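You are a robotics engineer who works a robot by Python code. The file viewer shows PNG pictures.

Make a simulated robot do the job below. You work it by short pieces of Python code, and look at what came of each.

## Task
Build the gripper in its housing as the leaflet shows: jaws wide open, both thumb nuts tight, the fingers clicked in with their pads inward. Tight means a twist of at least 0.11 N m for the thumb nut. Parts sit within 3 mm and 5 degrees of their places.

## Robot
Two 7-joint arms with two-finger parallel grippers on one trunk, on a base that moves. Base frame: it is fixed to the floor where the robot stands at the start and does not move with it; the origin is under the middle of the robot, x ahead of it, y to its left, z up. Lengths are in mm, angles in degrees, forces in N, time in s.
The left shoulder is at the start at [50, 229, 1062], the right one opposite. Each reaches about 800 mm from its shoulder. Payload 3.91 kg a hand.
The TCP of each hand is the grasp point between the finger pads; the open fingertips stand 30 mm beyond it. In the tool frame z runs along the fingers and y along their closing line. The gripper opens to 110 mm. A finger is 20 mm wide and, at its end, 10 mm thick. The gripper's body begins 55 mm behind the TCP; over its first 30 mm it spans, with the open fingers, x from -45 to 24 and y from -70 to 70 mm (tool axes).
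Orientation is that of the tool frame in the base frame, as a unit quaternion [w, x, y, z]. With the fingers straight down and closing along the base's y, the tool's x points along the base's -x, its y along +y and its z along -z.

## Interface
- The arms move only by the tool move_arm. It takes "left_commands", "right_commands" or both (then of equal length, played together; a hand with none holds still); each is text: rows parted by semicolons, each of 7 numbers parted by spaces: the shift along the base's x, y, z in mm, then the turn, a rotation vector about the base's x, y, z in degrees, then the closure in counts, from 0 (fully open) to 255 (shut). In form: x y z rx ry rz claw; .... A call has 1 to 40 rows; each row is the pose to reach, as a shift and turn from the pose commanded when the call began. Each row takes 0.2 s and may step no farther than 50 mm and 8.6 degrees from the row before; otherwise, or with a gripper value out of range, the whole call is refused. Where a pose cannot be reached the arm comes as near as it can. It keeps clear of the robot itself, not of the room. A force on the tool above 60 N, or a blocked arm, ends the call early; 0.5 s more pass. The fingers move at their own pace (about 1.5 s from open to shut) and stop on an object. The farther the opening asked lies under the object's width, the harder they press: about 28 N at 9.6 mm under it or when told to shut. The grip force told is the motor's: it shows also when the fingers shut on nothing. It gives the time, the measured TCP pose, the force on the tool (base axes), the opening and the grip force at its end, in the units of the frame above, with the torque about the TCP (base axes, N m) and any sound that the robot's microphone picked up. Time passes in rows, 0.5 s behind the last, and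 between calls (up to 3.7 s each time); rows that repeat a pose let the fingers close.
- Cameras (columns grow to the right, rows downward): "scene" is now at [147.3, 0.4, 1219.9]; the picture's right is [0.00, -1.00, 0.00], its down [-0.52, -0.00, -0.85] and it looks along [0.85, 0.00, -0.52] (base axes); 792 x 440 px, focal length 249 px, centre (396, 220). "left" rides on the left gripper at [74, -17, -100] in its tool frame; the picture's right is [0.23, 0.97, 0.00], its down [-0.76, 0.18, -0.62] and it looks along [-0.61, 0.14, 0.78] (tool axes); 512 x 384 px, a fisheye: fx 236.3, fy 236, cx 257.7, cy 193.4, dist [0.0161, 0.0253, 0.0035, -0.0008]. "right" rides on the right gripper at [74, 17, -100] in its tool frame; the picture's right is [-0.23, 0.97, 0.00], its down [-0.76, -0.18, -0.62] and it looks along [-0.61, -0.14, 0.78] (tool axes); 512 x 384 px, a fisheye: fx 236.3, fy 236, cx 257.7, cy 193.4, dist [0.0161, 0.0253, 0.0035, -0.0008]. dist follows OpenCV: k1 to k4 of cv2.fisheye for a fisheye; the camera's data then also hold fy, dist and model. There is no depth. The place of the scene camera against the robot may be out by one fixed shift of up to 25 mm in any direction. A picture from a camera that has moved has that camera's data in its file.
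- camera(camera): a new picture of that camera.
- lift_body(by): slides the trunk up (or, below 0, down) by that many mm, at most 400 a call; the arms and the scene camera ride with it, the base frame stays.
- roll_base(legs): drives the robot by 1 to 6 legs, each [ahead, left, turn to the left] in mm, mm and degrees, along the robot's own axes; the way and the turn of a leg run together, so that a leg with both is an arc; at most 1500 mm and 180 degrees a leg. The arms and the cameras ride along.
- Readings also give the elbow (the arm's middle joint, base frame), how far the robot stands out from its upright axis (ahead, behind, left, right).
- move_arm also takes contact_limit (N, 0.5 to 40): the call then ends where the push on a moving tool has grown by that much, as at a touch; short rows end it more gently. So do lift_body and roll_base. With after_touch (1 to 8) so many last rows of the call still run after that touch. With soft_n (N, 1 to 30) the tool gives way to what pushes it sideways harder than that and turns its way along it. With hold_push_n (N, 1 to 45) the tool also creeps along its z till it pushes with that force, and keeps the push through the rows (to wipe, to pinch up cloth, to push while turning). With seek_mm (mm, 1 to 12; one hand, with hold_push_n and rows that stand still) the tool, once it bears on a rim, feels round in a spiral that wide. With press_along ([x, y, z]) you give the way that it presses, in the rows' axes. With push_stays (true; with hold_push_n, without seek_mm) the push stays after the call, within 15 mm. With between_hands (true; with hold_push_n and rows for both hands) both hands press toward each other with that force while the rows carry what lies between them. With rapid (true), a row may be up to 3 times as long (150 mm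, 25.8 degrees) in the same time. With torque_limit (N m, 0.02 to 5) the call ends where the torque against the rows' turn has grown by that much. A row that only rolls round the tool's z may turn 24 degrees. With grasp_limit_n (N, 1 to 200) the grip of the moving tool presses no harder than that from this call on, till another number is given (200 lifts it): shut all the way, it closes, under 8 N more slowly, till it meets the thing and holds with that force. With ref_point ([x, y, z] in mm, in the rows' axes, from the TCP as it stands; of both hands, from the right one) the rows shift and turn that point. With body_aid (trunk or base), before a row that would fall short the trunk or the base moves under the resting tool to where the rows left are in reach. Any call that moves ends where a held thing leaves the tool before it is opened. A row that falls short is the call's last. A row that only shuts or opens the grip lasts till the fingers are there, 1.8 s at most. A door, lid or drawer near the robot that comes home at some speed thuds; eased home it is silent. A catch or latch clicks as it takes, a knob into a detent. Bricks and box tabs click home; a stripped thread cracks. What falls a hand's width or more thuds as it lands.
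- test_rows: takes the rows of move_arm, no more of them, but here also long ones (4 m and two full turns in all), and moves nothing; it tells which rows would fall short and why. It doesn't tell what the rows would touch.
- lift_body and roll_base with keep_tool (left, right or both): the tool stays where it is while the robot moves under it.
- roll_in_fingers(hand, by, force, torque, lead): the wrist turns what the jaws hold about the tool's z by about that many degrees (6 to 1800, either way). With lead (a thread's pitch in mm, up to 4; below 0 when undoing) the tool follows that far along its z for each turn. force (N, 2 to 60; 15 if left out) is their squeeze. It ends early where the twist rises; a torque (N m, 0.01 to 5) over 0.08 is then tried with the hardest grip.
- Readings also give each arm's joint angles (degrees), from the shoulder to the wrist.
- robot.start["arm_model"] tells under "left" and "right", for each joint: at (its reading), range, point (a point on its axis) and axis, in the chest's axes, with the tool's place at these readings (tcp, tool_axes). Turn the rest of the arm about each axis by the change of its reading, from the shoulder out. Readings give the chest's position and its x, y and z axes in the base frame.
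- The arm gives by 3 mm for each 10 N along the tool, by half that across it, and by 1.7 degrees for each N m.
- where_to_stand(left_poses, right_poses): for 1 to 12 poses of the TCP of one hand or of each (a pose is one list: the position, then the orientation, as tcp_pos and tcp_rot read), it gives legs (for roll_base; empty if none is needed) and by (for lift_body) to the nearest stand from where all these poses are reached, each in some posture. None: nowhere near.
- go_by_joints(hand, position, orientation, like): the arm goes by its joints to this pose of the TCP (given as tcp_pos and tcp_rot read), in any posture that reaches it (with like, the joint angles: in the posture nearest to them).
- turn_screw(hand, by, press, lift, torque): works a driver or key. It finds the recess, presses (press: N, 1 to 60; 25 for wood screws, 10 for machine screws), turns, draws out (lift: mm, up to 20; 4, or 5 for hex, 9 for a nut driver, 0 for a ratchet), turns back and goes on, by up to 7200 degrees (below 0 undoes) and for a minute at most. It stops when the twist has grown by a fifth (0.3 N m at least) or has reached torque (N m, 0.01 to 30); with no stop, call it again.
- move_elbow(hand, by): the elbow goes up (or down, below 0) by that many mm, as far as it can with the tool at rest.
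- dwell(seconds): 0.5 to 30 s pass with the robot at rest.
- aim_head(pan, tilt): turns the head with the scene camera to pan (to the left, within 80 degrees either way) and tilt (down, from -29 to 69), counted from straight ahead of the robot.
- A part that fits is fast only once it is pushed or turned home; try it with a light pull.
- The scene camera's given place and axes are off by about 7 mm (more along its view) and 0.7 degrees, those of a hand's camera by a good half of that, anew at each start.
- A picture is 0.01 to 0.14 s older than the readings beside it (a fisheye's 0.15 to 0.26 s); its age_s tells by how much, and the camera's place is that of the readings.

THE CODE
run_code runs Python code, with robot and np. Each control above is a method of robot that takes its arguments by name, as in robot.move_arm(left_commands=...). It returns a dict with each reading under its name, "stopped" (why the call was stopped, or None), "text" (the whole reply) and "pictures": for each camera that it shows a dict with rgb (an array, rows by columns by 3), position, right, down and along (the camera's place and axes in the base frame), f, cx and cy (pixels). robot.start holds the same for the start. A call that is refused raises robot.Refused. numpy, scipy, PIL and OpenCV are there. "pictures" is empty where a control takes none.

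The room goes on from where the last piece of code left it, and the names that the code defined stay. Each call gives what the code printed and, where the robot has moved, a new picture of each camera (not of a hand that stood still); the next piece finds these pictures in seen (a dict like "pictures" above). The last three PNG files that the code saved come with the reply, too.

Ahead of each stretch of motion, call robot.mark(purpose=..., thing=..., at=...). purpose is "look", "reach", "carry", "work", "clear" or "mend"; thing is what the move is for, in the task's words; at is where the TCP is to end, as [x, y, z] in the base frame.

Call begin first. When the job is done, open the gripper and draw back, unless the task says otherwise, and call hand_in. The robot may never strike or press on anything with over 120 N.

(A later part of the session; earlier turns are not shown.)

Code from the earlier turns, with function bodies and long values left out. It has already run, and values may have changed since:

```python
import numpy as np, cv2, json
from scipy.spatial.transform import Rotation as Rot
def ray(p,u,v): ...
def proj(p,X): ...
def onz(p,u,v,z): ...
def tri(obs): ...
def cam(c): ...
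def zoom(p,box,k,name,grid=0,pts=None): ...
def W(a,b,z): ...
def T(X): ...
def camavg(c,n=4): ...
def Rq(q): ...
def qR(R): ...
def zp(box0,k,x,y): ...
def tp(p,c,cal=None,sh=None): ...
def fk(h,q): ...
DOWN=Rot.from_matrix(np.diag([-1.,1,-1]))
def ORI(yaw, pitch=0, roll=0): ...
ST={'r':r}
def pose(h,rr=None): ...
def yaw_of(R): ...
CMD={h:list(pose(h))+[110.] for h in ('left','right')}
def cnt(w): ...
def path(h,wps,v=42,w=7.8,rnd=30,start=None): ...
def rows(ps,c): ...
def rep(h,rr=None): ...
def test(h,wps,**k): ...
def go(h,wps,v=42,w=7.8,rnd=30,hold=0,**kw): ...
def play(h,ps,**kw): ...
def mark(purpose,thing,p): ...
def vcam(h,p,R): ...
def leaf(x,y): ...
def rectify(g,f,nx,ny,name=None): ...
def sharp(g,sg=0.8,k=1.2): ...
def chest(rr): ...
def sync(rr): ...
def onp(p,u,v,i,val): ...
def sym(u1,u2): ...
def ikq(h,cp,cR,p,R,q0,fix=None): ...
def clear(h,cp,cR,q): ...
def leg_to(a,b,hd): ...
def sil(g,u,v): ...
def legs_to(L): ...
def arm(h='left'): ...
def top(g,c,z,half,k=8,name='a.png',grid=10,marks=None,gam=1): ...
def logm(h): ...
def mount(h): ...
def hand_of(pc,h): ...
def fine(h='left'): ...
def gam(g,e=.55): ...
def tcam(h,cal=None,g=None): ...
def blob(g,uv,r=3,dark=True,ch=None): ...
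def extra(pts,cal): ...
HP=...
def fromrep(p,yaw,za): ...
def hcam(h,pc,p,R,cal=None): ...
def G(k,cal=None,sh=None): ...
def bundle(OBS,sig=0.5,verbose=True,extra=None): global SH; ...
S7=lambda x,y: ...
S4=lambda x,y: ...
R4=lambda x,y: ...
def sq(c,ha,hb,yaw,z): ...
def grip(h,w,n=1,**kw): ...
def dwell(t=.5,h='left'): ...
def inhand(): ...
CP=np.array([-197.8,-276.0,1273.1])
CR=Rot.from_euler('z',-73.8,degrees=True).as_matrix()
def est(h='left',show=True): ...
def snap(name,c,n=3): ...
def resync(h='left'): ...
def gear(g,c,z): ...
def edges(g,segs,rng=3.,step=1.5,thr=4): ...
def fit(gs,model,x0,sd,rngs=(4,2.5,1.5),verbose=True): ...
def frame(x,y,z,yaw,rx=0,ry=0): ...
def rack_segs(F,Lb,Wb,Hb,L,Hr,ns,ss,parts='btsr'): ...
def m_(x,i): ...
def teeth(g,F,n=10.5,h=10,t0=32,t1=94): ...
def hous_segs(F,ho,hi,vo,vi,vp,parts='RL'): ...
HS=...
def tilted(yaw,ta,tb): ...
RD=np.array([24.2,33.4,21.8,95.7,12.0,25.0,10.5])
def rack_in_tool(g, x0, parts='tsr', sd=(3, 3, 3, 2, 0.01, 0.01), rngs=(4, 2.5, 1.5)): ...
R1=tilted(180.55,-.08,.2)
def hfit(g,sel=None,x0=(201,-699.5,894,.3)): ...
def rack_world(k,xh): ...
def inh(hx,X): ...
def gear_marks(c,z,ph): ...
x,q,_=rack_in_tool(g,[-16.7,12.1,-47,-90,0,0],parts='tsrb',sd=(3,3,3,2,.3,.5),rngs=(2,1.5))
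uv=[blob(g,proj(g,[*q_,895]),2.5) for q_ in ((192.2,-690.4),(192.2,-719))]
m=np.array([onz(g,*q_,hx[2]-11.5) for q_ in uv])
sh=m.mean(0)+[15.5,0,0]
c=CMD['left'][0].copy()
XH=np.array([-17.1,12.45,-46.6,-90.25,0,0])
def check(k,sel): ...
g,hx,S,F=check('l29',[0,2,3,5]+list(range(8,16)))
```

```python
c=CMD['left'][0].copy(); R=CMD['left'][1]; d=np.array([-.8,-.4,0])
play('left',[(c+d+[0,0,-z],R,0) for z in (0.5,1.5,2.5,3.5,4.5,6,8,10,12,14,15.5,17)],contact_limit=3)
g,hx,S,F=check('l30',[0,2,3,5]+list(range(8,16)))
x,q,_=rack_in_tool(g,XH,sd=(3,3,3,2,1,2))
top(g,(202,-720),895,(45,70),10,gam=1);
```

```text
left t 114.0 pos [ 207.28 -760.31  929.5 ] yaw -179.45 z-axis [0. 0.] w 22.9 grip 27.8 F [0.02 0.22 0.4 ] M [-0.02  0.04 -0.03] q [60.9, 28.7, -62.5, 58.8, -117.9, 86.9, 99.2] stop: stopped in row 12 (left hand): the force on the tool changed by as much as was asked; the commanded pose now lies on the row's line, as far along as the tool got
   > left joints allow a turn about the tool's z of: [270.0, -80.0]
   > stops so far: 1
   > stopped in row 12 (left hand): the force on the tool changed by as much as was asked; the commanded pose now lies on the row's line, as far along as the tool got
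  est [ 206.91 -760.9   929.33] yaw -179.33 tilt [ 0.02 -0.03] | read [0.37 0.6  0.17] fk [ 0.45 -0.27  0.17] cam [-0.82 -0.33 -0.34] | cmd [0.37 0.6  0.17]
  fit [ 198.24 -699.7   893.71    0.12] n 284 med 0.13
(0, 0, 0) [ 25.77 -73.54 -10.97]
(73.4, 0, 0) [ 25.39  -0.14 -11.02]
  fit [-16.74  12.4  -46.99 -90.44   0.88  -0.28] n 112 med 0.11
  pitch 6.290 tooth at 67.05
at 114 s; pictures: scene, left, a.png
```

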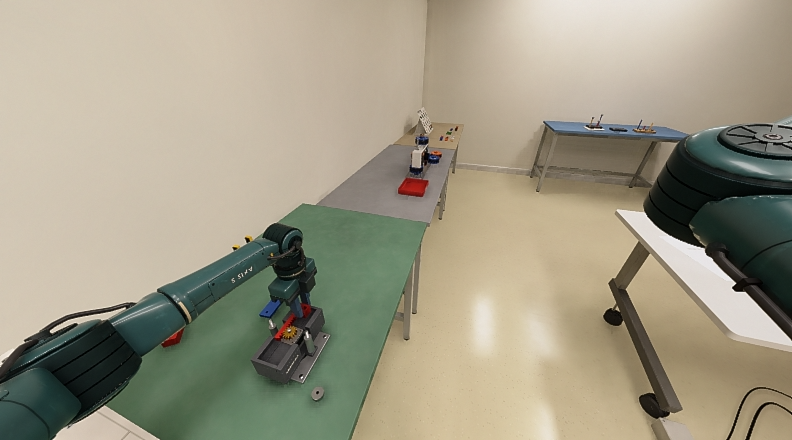

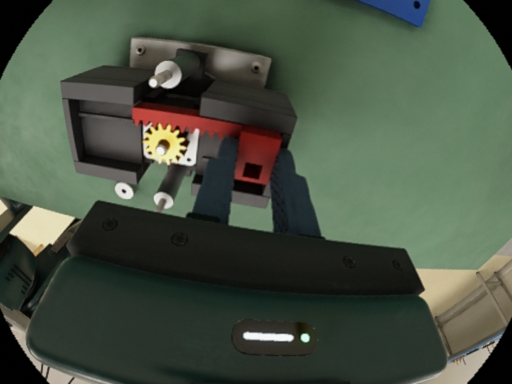

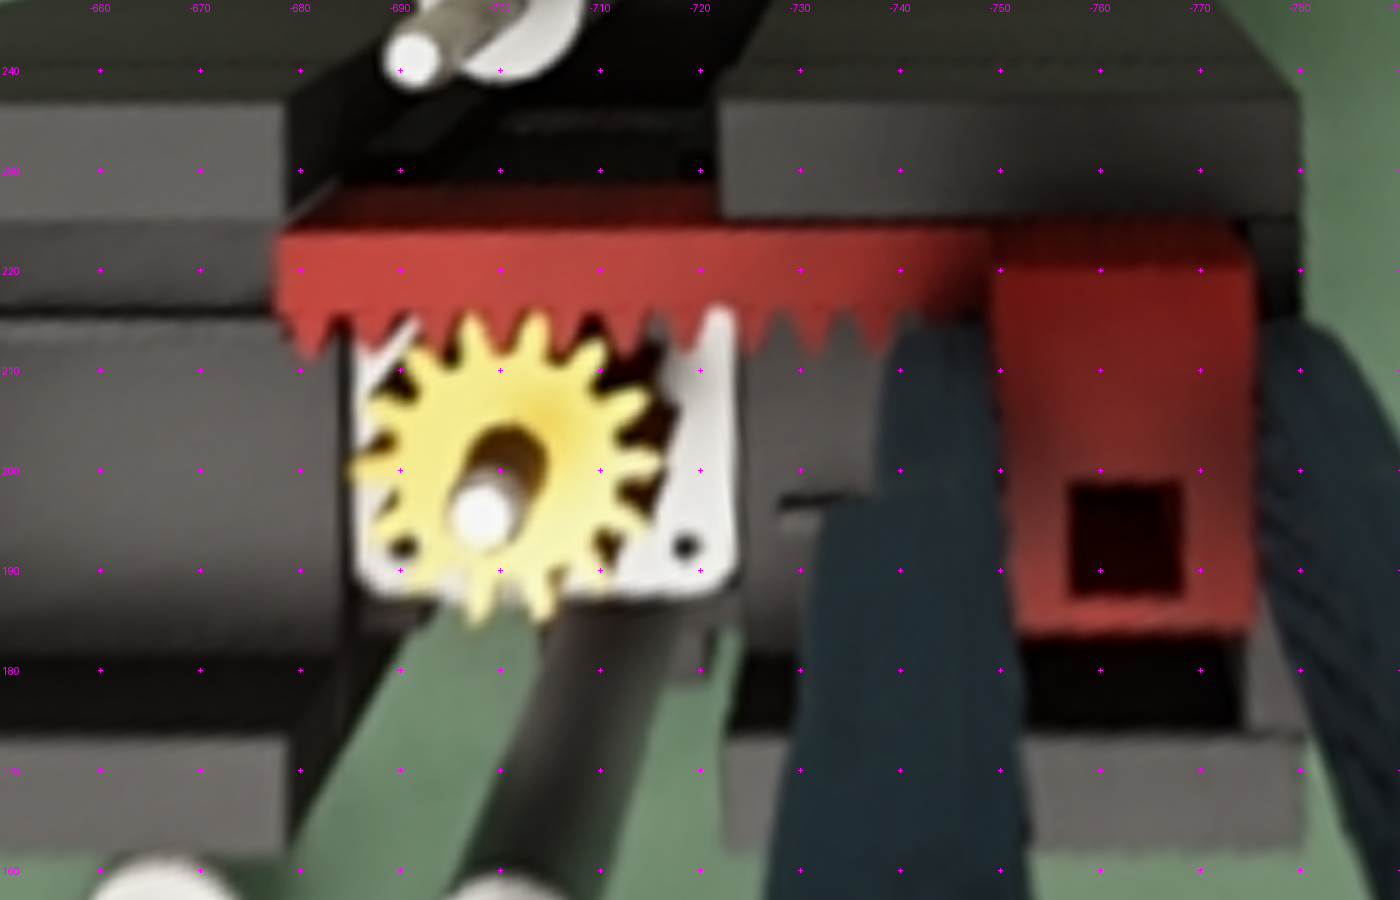

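```python
resync(); CMD['left'][1]=ORI(180.6); c=CMD['left'][0].copy(); R=CMD['left'][1]
mark('work','jaw',c+[0,3,0])
play('left',[(c+[0,y,.2],R,0) for y in (.8,1.6,2.4,3.0,3.0,3.0)],contact_limit=8)
g,hx,S,F=check('l31',[0,2,3,5]+list(range(8,16)))
top(g,(202,-720),895,(45,70),10,gam=1);
```

```text
left t 115.3 pos [ 208.73 -758.98  929.3 ] yaw -179.45 z-axis [0. 0.] w 22.9 grip 28.1 F [ 0.7  -0.57  0.3 ] M [-0.05 -0.03 -0.04] q [60.5, 29.3, -62.5, 59.9, -117.9, 87.0, 99.7] stop: None
   > left joints allow a turn about the tool's z of: [270.0, -90.0]
   > stops so far: 1
  est [ 208.11 -758.99  929.  ] yaw -179.28 tilt [0.09 0.  ] | read [0.62 0.01 0.3 ] fk [-0.66  1.1  -0.39] cam [ 0.04 -1.11  0.09] | cmd [-1.2   1.09  0.53]
  fit [ 199.34 -700.43  893.5     0.17] n 281 med 0.14
(0, 0, 0) [ 25.89 -70.87 -11.08]
(73.4, 0, 0) [ 25.5    2.53 -11.07]
at 115 s; pictures: scene, a.png
```

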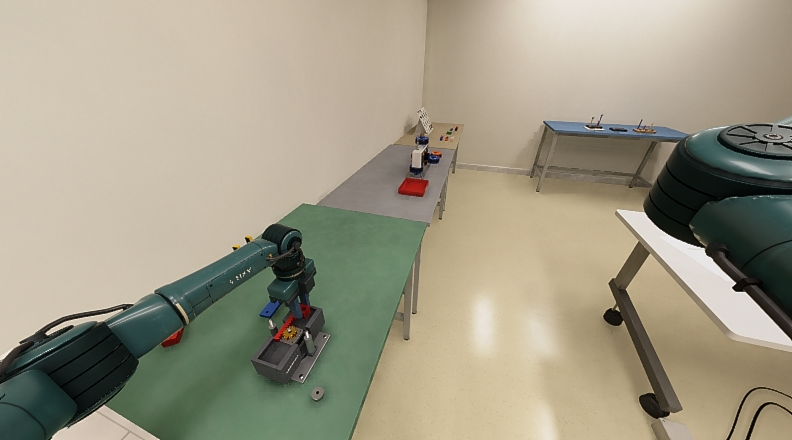

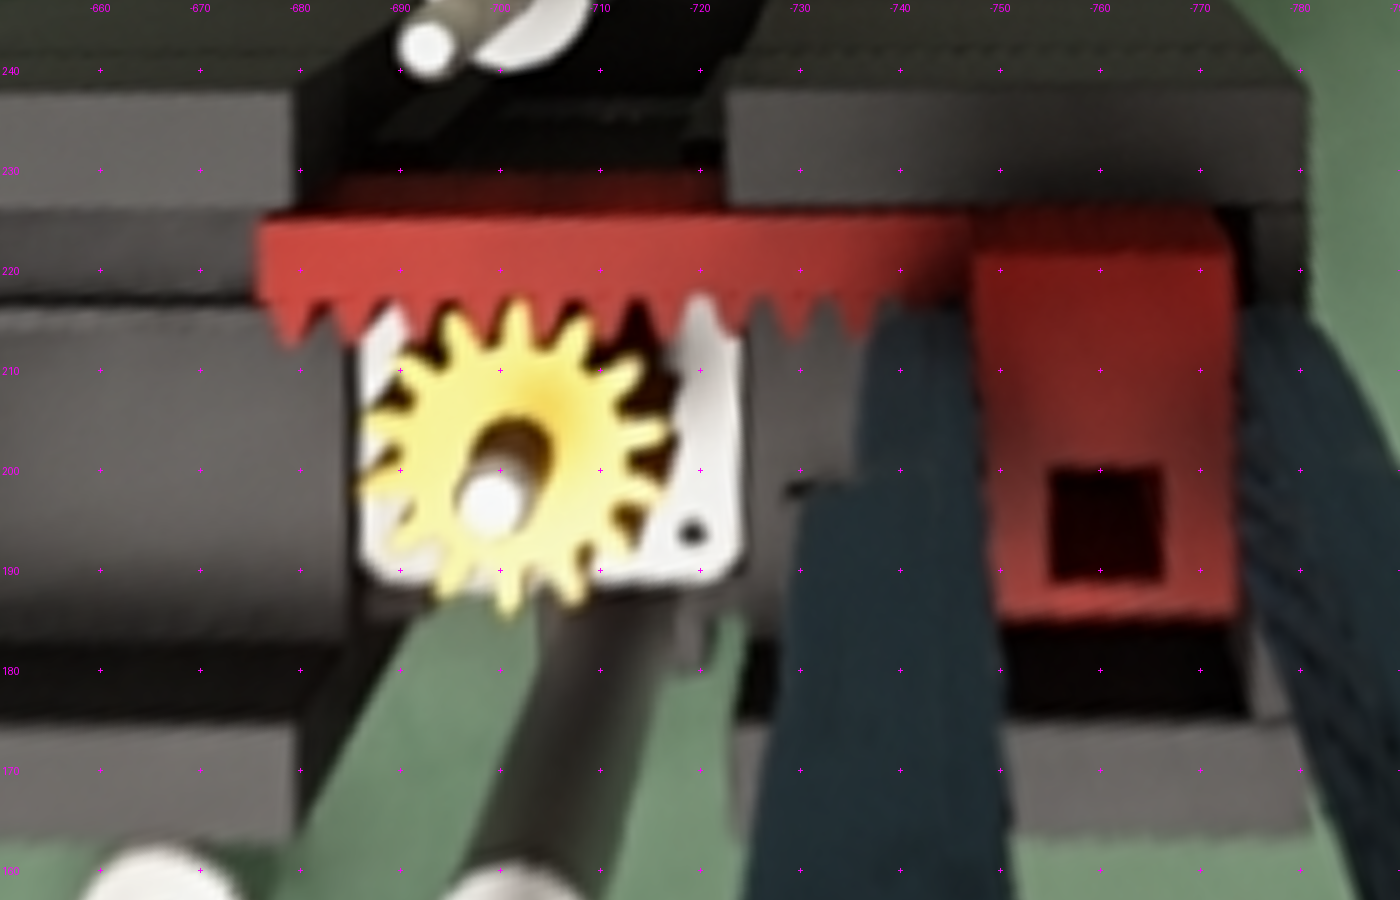

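```python
g=G('l15'); x2=fit([G('l15'),G('l18')],lambda x,i:rack_segs(frame(*x),*RD,parts='tsrb'),[503,-630,815,-49.5],[5,5,.5,3])
F2=frame(*x2); B2=F2(12.1,16.7,0); print(B2)
for db in (160,200,240,280):
    cp=CP+[0,-db,0]
    for j3 in (-50,-65,-80):
        q,e=ikq('left',cp,CR,np.array([B2[0],B2[1],861.5]),ORI(220.5),np.array([45,60,j3,55,-100,72,80.]),(2,j3)); print(db,q,round(e,1),clear('left',cp,CR,q))
    q,e=ikq('left',cp,CR,np.array([192,-641,930]),ORI(180.5),np.array([50,70,-60,115,-110,90,120.])); print('   housing',q,round(e,1),clear('left',cp,CR,q))
c=CMD['left'][0].copy(); R=CMD['left'][1]
mark('clear','jaw',c+[0,0,60])
play('left',[(c+[0,0,.5],R,36)]*2)
go('left',[(c+[0,0,60],None,38)],v=20,hold=2)
g=snap('l32','left'); hx,S=hfit(g,[0,1,2,3,4,5]+list(range(8,16)))
top(g,(202,-700),894,(45,85),8,gam=.8);
```

```text
fit [ 492.97 -632.63  822.08  -49.47] n 352 med 0.37
[ 513.53 -630.98  822.08]
160 [ 33.83  67.   -50.    51.39 -96.91  67.63  92.69] 0.0 (np.float64(63.26212922872741), array([ 328.25, -424.73, 1167.94]))
160 [ 41.85  68.92 -65.    51.39 -89.49  63.95  92.92] 0.0 (np.float64(69.03124194816714), array([ 333.16, -429.56, 1183.09]))
160 [ 50.58  69.89 -80.    51.4  -82.6   60.64  92.66] 0.0 (np.float64(75.5377138678444), array([ 336.6 , -435.7 , 1196.36]))
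   housing [  38.05   77.12  -66.96  126.45 -115.7    74.33  124.91] 0.0 (np.float64(156.3908768225474), array([ 338.94, -394.37, 1209.39]))
200 [ 26.16  73.72 -50.    57.79 -90.77  63.08  92.58] 0.0 (np.float64(71.69991839475172), array([ 333.34, -432.4 , 1187.58]))
200 [ 35.85  75.37 -65.    57.8  -85.1   59.93  92.45] 0.0 (np.float64(77.85006275629894), array([ 337.2 , -438.19, 1200.37]))
200 [ 46.23  76.18 -80.    57.8  -79.99  57.19  92.03] 0.0 (np.float64(83.79528179551824), array([ 339.98, -444.37, 1211.13]))
   housing [  36.24   84.47  -70.65  132.26 -117.84   68.69  126.54] 0.0 (np.float64(178.88531711476023), array([ 340.06, -407.3 , 1237.76]))
240 [ 17.98  79.88 -50.    62.46 -83.74  57.49  90.82] 0.0 (np.float64(85.66220275785068), array([ 335.86, -448.09, 1210.9 ]))
240 [ 29.37  81.08 -65.    62.46 -79.81  55.21  90.43] 0.0 (np.float64(90.57552220101567), array([ 338.46, -453.6 , 1219.76]))
240 [ 41.34  81.65 -80.    62.46 -76.38  53.31  89.94] 0.0 (np.float64(94.87271240137028), array([ 340.39, -458.76, 1226.96]))
   housing [  35.25   91.75  -76.02  137.22 -121.38   62.51  127.83] 0.0 (np.float64(199.9386073408264), array([ 336.81, -422.81, 1267.75]))
280 [  8.95  85.51 -50.    65.72 -75.2   51.07  87.12] 0.0 (np.float64(103.38369246949459), array([ 336.87, -472.34, 1236.02]))
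280 [ 22.18  86.13 -65.    65.72 -73.15  49.94  86.7 ] 0.0 (np.float64(105.92958295338128), array([ 338.12, -475.84, 1240.14]))
280 [ 35.74  86.41 -80.    65.72 -71.46  49.03  86.32] 0.0 (np.float64(108.022248169339), array([ 339.06, -478.78, 1243.39]))
   housing [  34.85   98.77  -82.88  141.19 -126.47   56.11  128.72] 0.0 (np.float64(220.31501326420565), array([ 329.26, -440.58, 1297.19]))
left t 116.1 pos [ 207.81 -758.74  930.5 ] yaw -179.45 z-axis [-0.03 -0.11] w 36.0 grip 0.1 F [ 1.03 -0.43 -0.3 ] M [ 0.02 -0.01  0.  ] q [60.6, 29.3, -62.5, 60.1, -117.9, 87.1, 99.7] stop: None
   > left joints allow a turn about the tool's z of: [270.0, -90.0]
   > stops so far: 1
left t 117.6 pos [ 207.68 -757.47  989.7 ] yaw -179.45 z-axis [-0.03 -0.11] w 36.0 grip 0.0 F [ 0.47 -0.19 -0.4 ] M [-0.01  0.02 -0.01] q [65.1, 31.6, -61.0, 65.3, -115.6, 94.2, 101.9] stop: None
   > left joints allow a turn about the tool's z of: [270.0, -70.0]
   > stops so far: 1
  est [ 208.1  -758.86  990.5 ] yaw -179.29 tilt [ 0.08 -0.07] | read [-0.42  1.39 -0.8 ] fk [0.21 0.07 0.07] cam [ 0.21 -1.46  0.73] | cmd [-1.19  0.96 -0.97]
  fit [ 198.9  -699.7   892.73    0.17] n 339 med 0.13
at 118 s; pictures: scene, left, a.png
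```

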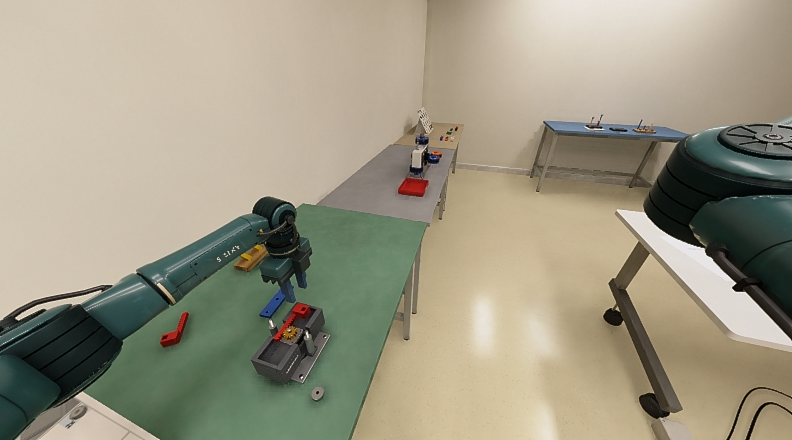

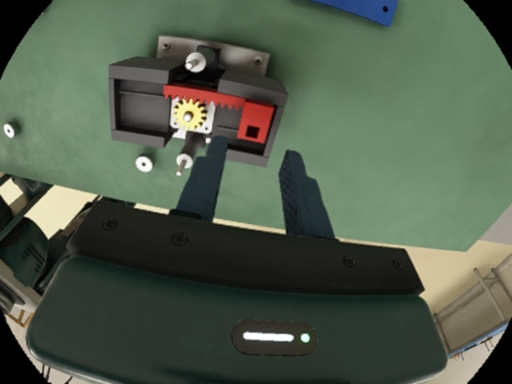

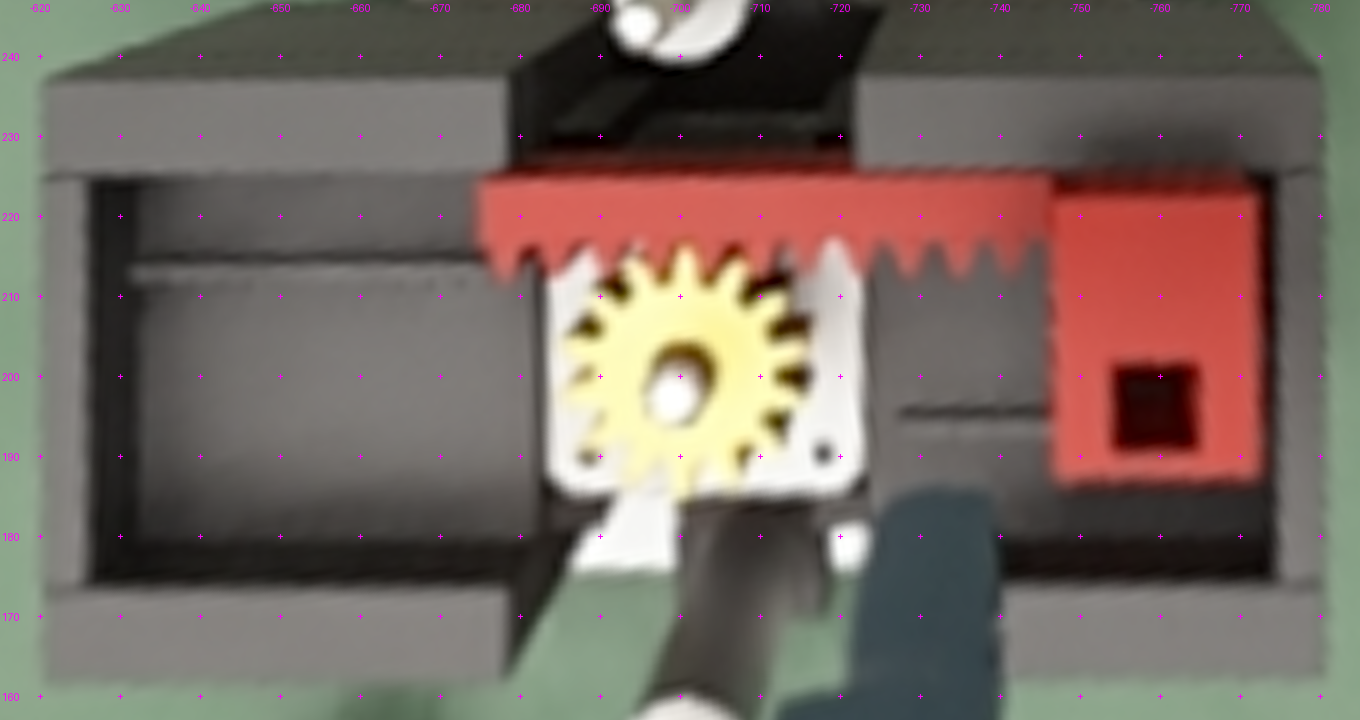

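```python
CH=[]
def rebase():
    global CP,CR
    CH.clear(); upd()
def upd():
    global CP,CR
    cp,cR=chest(ST['r'])
    if not CH or np.abs(cp-CH[-1][0]).max()>1e-6: CH.append((cp,np.degrees(np.arctan2(cR[1,0],cR[0,0]))))
    CP=np.mean([c[0] for c in CH],0); CR=Rot.from_euler('z',np.mean([c[1] for c in CH]),degrees=True).as_matrix()
_est=est
def est(h='left',show=True): upd(); return _est(h,show)
B2=np.array([520,-626.5,0])
mark('reach','jaw',[B2[0],B2[1],861.5])
sync(robot.roll_base(legs=legs_to([(-198,-466,-73.8)]),keep_tool='left')); rebase(); rep('left')
CMD['left'][1]=ORI(yaw_of(CMD['left'][1]))
wp=[([B2[0]-10,B2[1]-4,975],ORI(220.5),42),([B2[0],B2[1],895],None,None)]
test('left',wp)
go('left',wp,v=38,hold=3); arm()
g=snap('l33','left')
x2=fit([g],lambda x,i:rack_segs(frame(*x),*RD,parts='tsr'),[499.5,-628,815,-49.5],[5,5,3,3],(6,4,2.5,1.5))
top(g,(530,-655),830,(55,60),9,marks=rack_segs(frame(*x2),*RD,parts='tsr')); print(frame(*x2)(12.1,16.7,0))
```

```text
{'t': 122.3, 'stopped': None, 'trunk travel left (down, up)': [-493.0, 10.0], 'stands out': [454.0, 295.0, 573.0, 616.0]} robot [-197.02 -472.03 1273.4 ] heading -73.3
left t 122.3 pos [ 208.86 -761.92  990.1 ] yaw -179.08 z-axis [ 0.11 -0.03] w 36.0 grip 0.2 F [-0.42  0.27 -0.5 ] M [0.04 0.01 0.01] q [46.4, 64.7, -55.7, 114.3, -108.4, 91.4, 118.5] stop: None
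   > stops so far: 1
12 every row is in reach
left t 125.6 pos [ 524.05 -627.65  895.  ] yaw -139.63 z-axis [-0.01  0.11] w 42.0 grip 0.1 F [0.22 0.34 0.1 ] M [0.02 0.01 0.01] q [31.6, 77.1, -53.9, 60.0, -89.2, 66.0, 92.9] stop: None
   > left joints allow a turn about the tool's z of: [260.0, -70.0]
   > stops so far: 1
forearm-leaflet, elbow (np.float64(84.67764887656908), array([ 338.47, -423.95, 1207.22])) chest [-197.12 -472.2  1273.4 ]
  est [ 523.14 -628.35  895.11] yaw -139.56 tilt [0.04 0.17] | read [ 0.91  0.7  -0.11] fk [-1.07  0.57 -0.17] cam [ 0.16 -1.27  0.28] | cmd [-3.14  1.85 -0.11]
  fit [ 499.62 -632.73  815.74  -49.7 ] n 112 med 0.14
[ 520.19 -631.15  815.74]
at 126 s; pictures: scene, right, left, a.png
```

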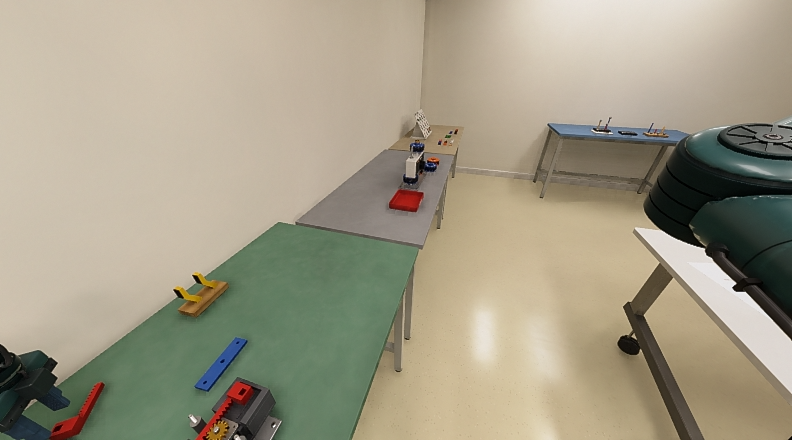

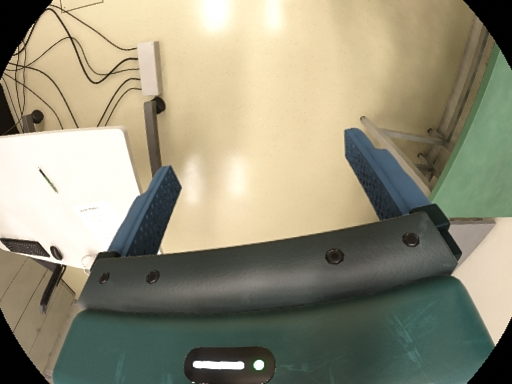

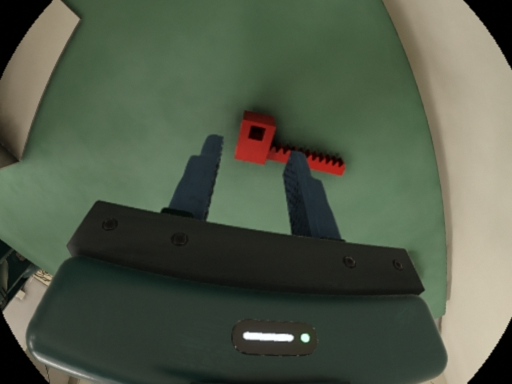

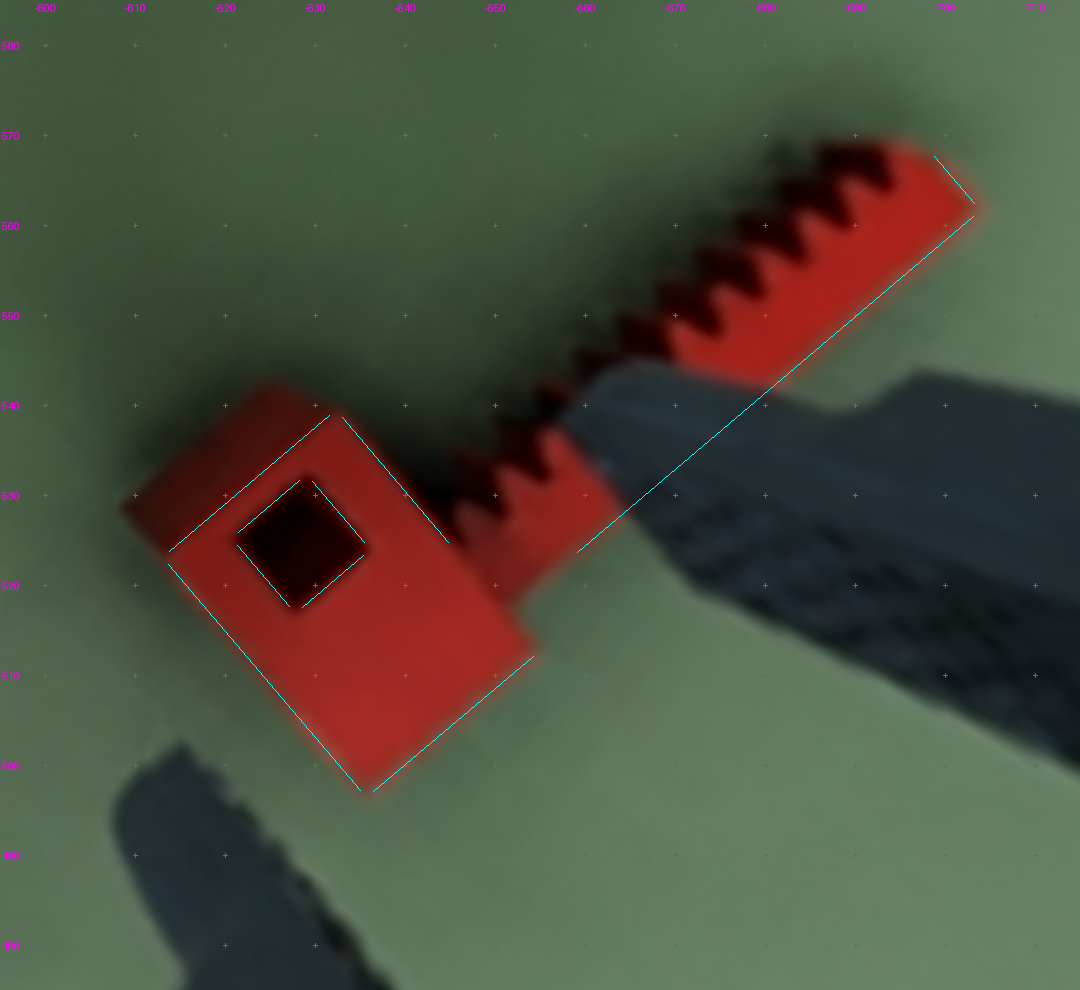

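```python
resync(); R=ORI(220.55); t=np.array([520.2,-631.15,0])
ps=path('left',[(t+[0,0,878],R,40),(t+[0,0,866],R,38)],v=5,rnd=3)[:-1]+[(t+[0,0,z],R,38) for z in (865.5,864,862.8,861.6,860.5,859.5)]
play('left',ps,contact_limit=2.5); arm()
g=snap('l34','left'); x,q,S=rack_in_tool(g,[16.7,-12.1,-46.7,90,0,0]); top(q,(0,30),-30,(35,65),10,marks=S);
```

```text
left t 128.9 pos [ 517.84 -629.72  861.8 ] yaw -139.63 z-axis [0.11 0.12] w 38.8 grip 0.1 F [-0.71 -0.73 -0.2 ] M [-0.02 -0.03  0.02] q [30.5, 73.1, -54.6, 56.0, -89.9, 63.1, 91.8] stop: stopped in row 13 (left hand): the force on the tool changed by as much as was asked; the commanded pose now lies on the row's line, as far along as the tool got
   > left joints allow a turn about the tool's z of: [260.0, -80.0]
   > stops so far: 1
   > stopped in row 13 (left hand): the force on the tool changed by as much as was asked; the commanded pose now lies on the row's line, as far along as the tool got
forearm-leaflet, elbow (np.float64(72.17879623409566), array([ 334.47, -434.58, 1188.2 ])) chest [-197.26 -472.23 1273.4 ]
  est [ 517.8  -630.76  862.13] yaw -139.54 tilt [0.05 0.1 ] | read [ 0.04  1.04 -0.33] fk [-0.12  0.52  0.1 ] cam [ 0.08 -1.56  0.23] | cmd [ 0.04  1.04 -0.33]
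  fit [ 15.83 -11.36 -46.56  89.84   0.     0.  ] n 105 med 0.14
  pitch 6.335 tooth at 67.39
at 129 s; pictures: scene, left, a.png
```

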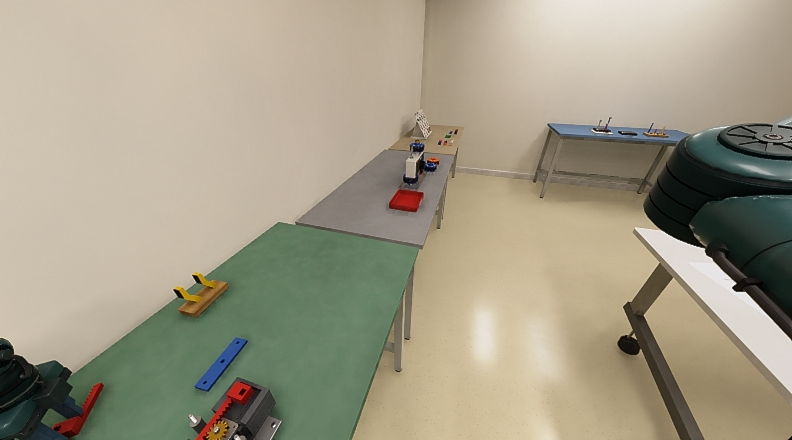

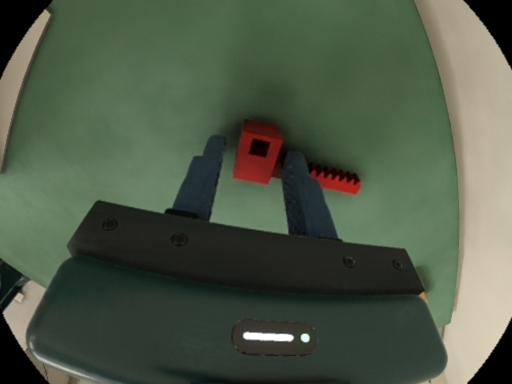

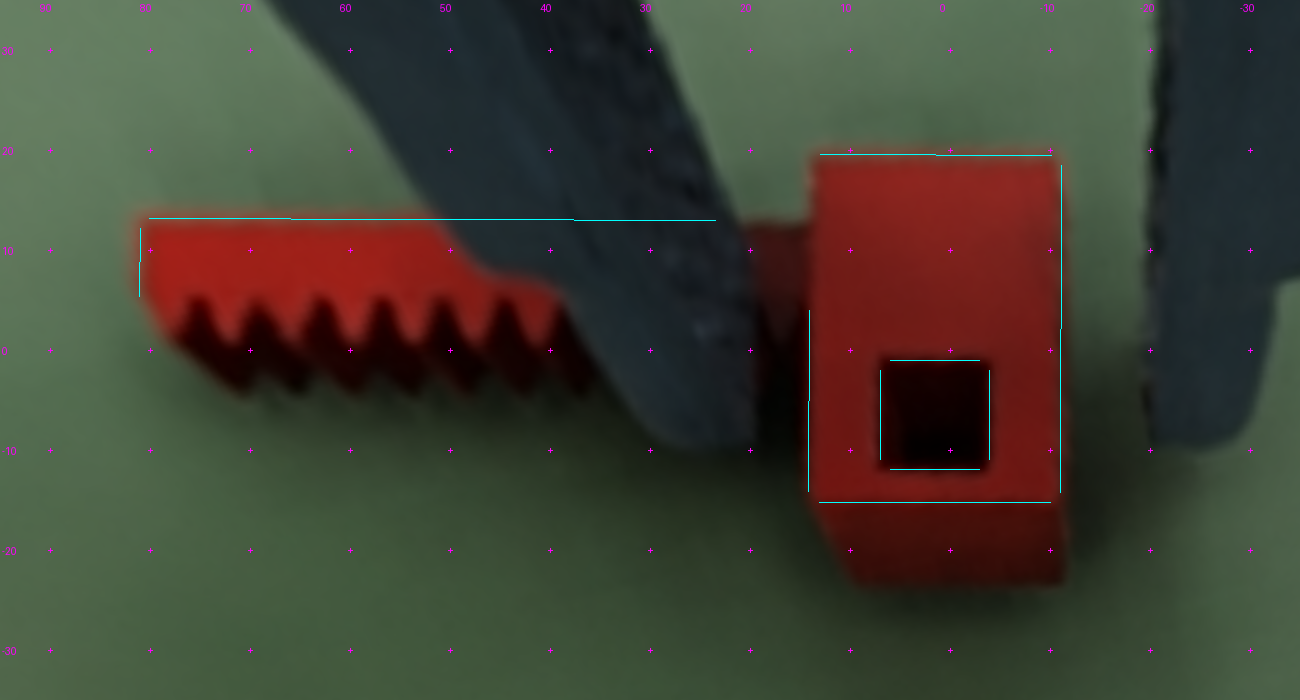

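```python
resync(); CMD['left'][1]=tilted(220.46,.05,.1); c=CMD['left'][0].copy(); R=CMD['left'][1]
play('left',[(c+[0,0,.2],R,0)]*3)
mark('carry','jaw',[189,-641.2,929])
go('left',[(c+[0,0,100],None,None),([189.5,-641.2,1012],ORI(180.45),None),([189.5,-641.2,949],None,None)],v=24,rnd=30,hold=4); arm()
g=snap('l35','left'); x,q,S=rack_in_tool(g,[15.9,-11.8,-46.7,90,0,0],sd=(3,3,3,2,.3,.5))
top(g,(197,-690),894,(55,95),8,gam=.8);
```

```text
left t 129.8 pos [ 517.78 -629.8   861.9 ] yaw -139.63 z-axis [0.11 0.12] w 22.9 grip 27.6 F [-0.01  0.36  2.  ] M [-0.01  0.01 -0.04] q [30.5, 73.0, -54.6, 55.9, -89.9, 63.1, 91.7] stop: None
   > left joints allow a turn about the tool's z of: [260.0, -80.0]
   > stops so far: 1
left t 135.1 pos [ 190.4 -641.4  947.5] yaw -179.19 z-axis [-0.06 -0.22] w 22.9 grip 27.7 F [ 0.37 -0.35 -0.9 ] M [ 0.03  0.01 -0.02] q [23.5, 84.1, -53.3, 133.9, -115.4, 72.9, 125.9] stop: None
   > left joints allow a turn about the tool's z of: [290.0, -40.0]
   > stops so far: 1
forearm-leaflet, elbow (np.float64(176.85687213497926), array([ 339.37, -398.12, 1234.32])) chest [-197.12 -472.2  1273.4 ]
  est [ 190.32 -642.42  948.24] yaw -179.19 tilt [-0.12 -0.23] | read [ 0.08  1.02 -0.74] fk [-0.29  0.39  0.86] cam [ 0.21 -1.41 -0.11] | cmd [-0.82  1.22  0.76]
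  fit [ 16.47 -11.36 -47.37  90.41  -0.08  -0.46] n 98 med 0.22
  pitch 6.335 tooth at 67.24
at 135 s; pictures: scene, left, a.png
```

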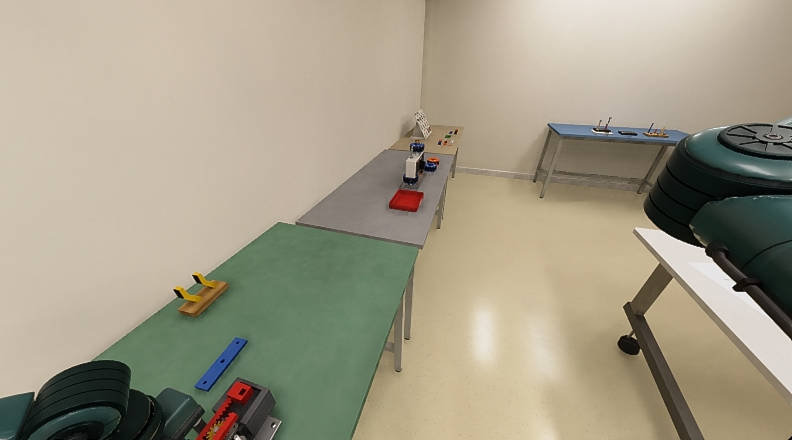

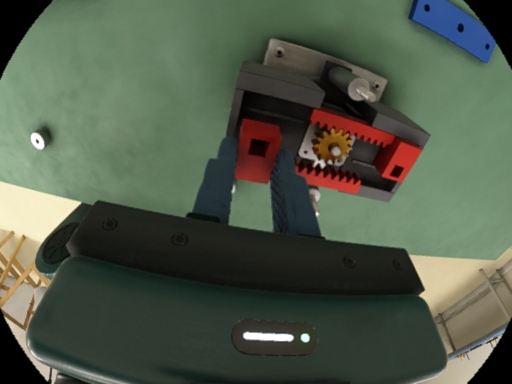

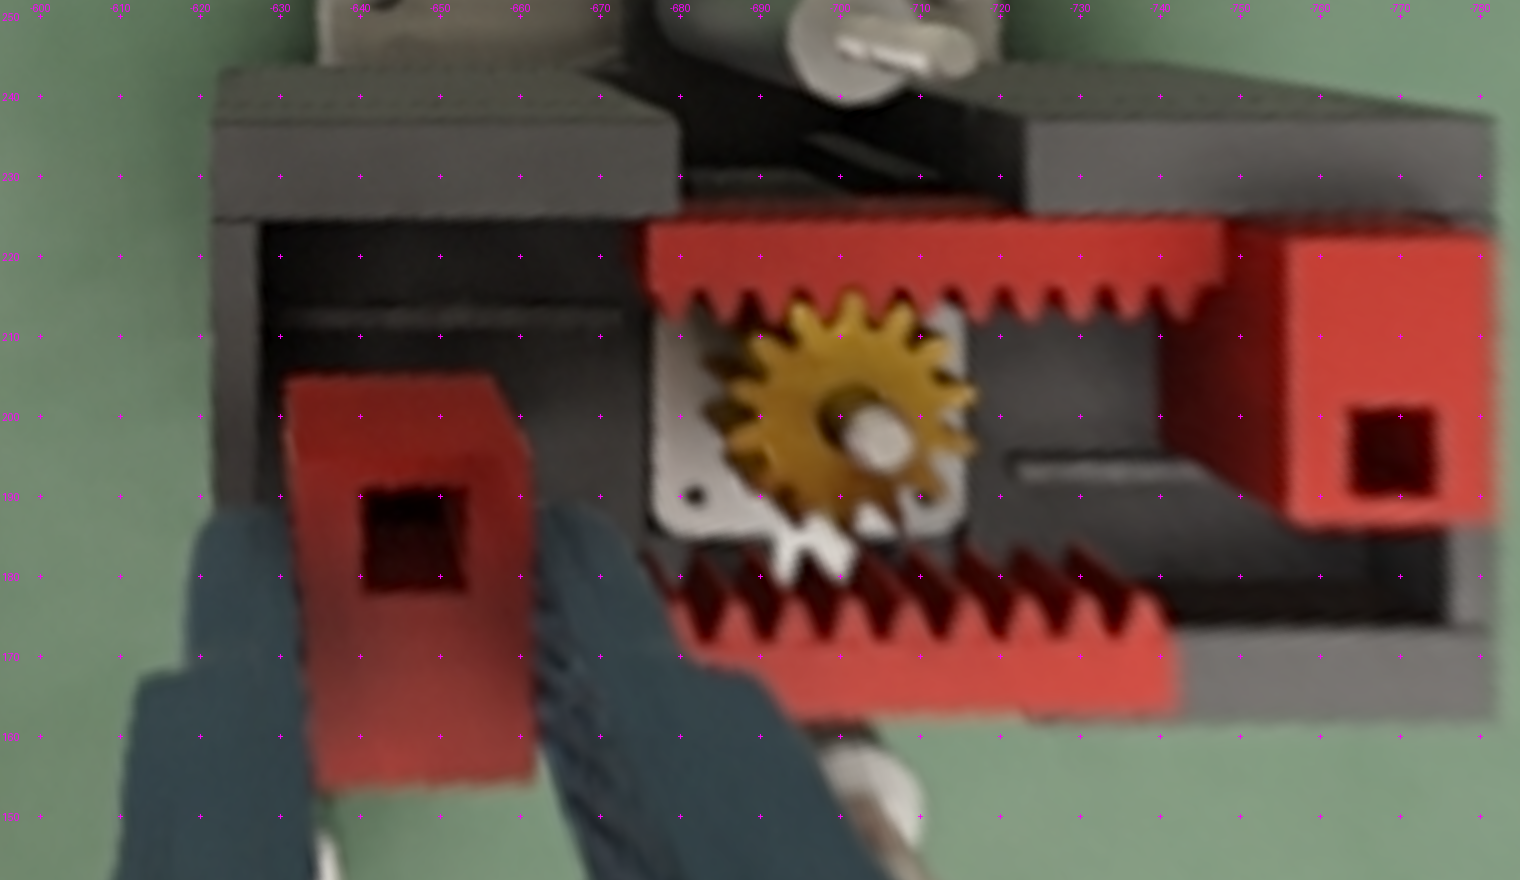

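```python
def r2segs(F):
    return rack_segs(F,*RD,parts='ts')+[(F(66,0,12),F(95,0,12)),(F(95.7,1,12),F(95.7,8,12)),(F(1,33.4,0),F(23,33.4,0))]
def gear2(g,c,z):
    th=np.linspace(0,2*np.pi,560,endpoint=False); im=(np.minimum(g['rgb'][...,0],g['rgb'][...,1])-g['rgb'][...,2]).astype(np.float32)
    def A(c):
        o=0
        for r_ in (12.5,13.5,14.5):
            uv=proj(g,np.array([c[0],c[1],z])+r_*np.stack([np.cos(th),np.sin(th),0*th],1)).astype(np.float32)
            o+=(cv2.remap(im,uv[None,:,0],uv[None,:,1],cv2.INTER_CUBIC)[0]*np.exp(14j*th)).mean()
        return o
    best=max(((abs(A([c[0]+i,c[1]+j])),c[0]+i,c[1]+j) for i in np.arange(-1.2,1.21,.15) for j in np.arange(-1.2,1.21,.15)))
    return np.array([best[1],best[2],z]),np.degrees(np.angle(A(best[1:])))/14
def check2(k):
    global XH
    g=G(k); q=hcam('left',g,np.zeros(3),DOWN)
    XH=fit([q],lambda x,i:r2segs(frame(*x)),[15.9,-11.5,-46.8,89.9,0,0],[3,3,.05,2,.01,.01],(3,2,1.2)); teeth(q,frame(*XH),h=12,t0=58,n=10)
    hx,S=hfit(g,[0,1,3,4,5,6,11,12,13,14,15],(199,-701.5,894,.3)); F=rack_world(k,XH)
    for p in ((0,0,0),(70.25,0,0),(95,0,0)): print(p,inh(hx,F(*p)))
    r1=fit([g],lambda x,i:rack_segs(frame(*x),*RD,parts='tsr'),[hx[0]+25.9,hx[1]-70.6,hx[2]-11.5,90.3],[2,2,.05,1],(2,1.5)); print('rack1',inh(hx,r1[:3]))
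    c,ph=gear2(g,hx[:2]+[.6,-.4],hx[2]+.2); print('gear',inh(hx,c),ph-hx[3])
    top(g,(197,-700),894,(45,85),9,gam=.8,marks=S+r2segs(F)+gear_marks(c,c[2],ph))
    return hx,F
hx,F=check2('l35')
```

```text
fit [ 16.02 -11.67 -46.79  90.18   0.    -0.  ] n 96 med 0.22
  pitch 6.395 tooth at 67.36
  fit [ 198.71 -701.89  893.73    0.4 ] n 305 med 0.29
(0, 0, 0) [-24.18  70.89   7.71]
(70.25, 0, 0) [-23.45   0.65   7.99]
(95, 0, 0) [-23.2  -24.1    8.09]
  fit [ 224.86 -771.7   882.23   90.47] n 121 med 0.08
rack1 [ 25.66 -69.99 -11.5 ]
gear [1.05 0.64 0.2 ] -1.4363178153138163
at 135 s; pictures: a.png
```

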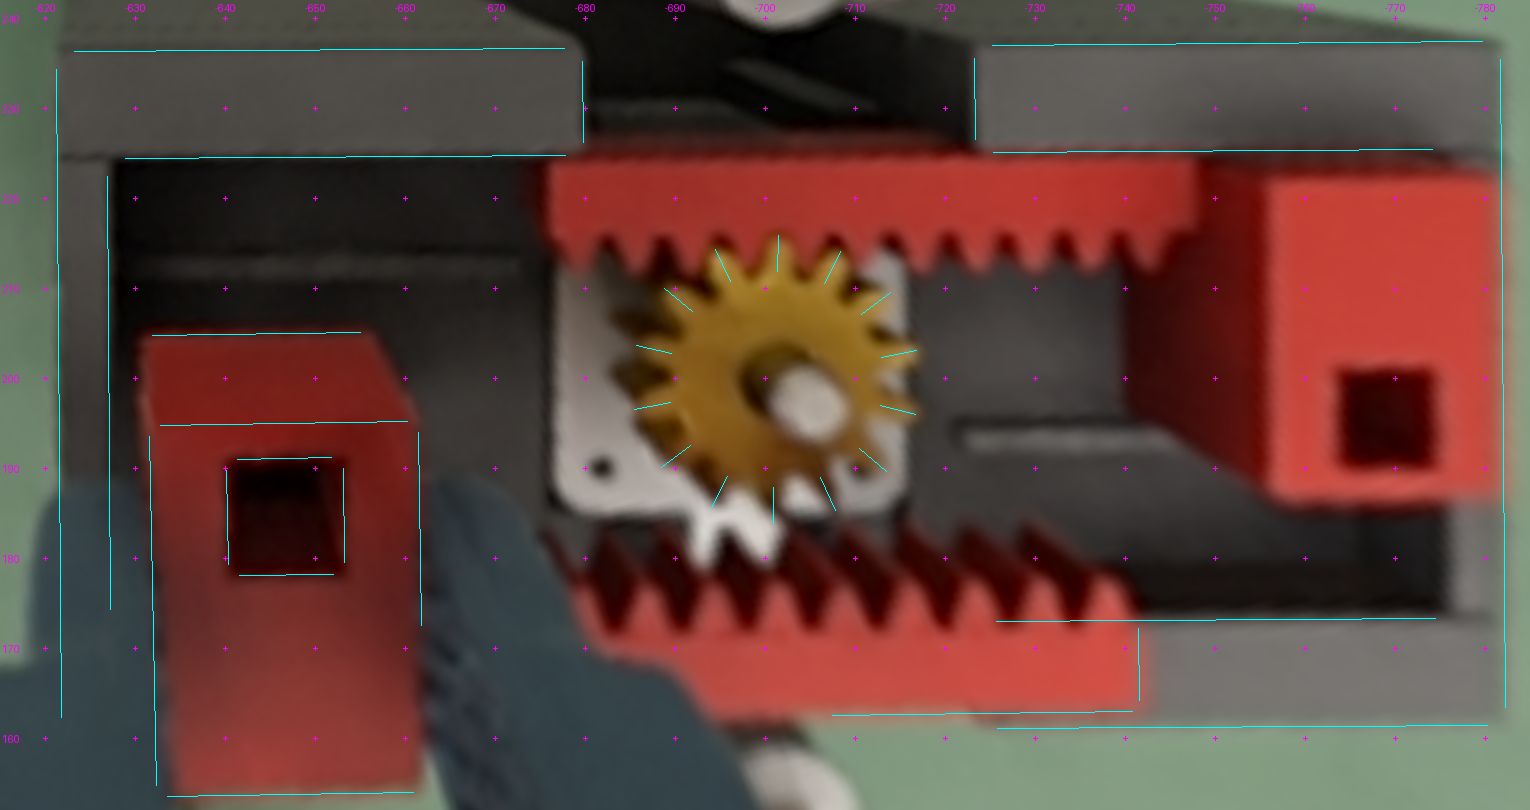

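```python
c=CMD['left'][0].copy(); R=Rot.from_euler('z',-.5,degrees=True)*CMD['left'][1]
go('left',[(c+[-1.15,.1,-5],R,None)],v=3,hold=3)
snap('l36','left'); hx,F=check2('l36')
```

```text
left t 136.6 pos [ 189.79 -641.25  944.  ] yaw -179.56 z-axis [-0.06 -0.22] w 22.9 grip 28.2 F [0.41 0.09 0.2 ] M [ 0.01 -0.02  0.  ] q [22.9, 83.6, -53.8, 133.5, -116.4, 72.4, 125.7] stop: None
   > left joints allow a turn about the tool's z of: [290.0, -40.0]
   > stops so far: 1
  est [ 189.57 -641.52  943.84] yaw -179.62 tilt [-0.12 -0.21] | read [0.22 0.28 0.16] fk [-0.48  0.47 -0.53] cam [ 0.26 -0.75  0.37] | cmd [-1.22  0.42  0.16]
  fit [ 16.   -11.67 -46.79  90.17   0.    -0.  ] n 100 med 0.20
  pitch 6.385 tooth at 67.36
  fit [ 199.16 -701.88  894.77    0.53] n 308 med 0.24
(0, 0, 0) [-25.1   71.99   2.28]
(70.25, 0, 0) [-25.08   1.74   2.53]
(95, 0, 0) [-25.07 -23.01   2.62]
  fit [ 225.39 -771.51  883.26   90.56] n 121 med 0.10
rack1 [ 25.59 -69.87 -11.5 ]
gear [1.06 0.64 0.2 ] -1.3900963111651103
at 137 s; pictures: scene, left, a.png
```

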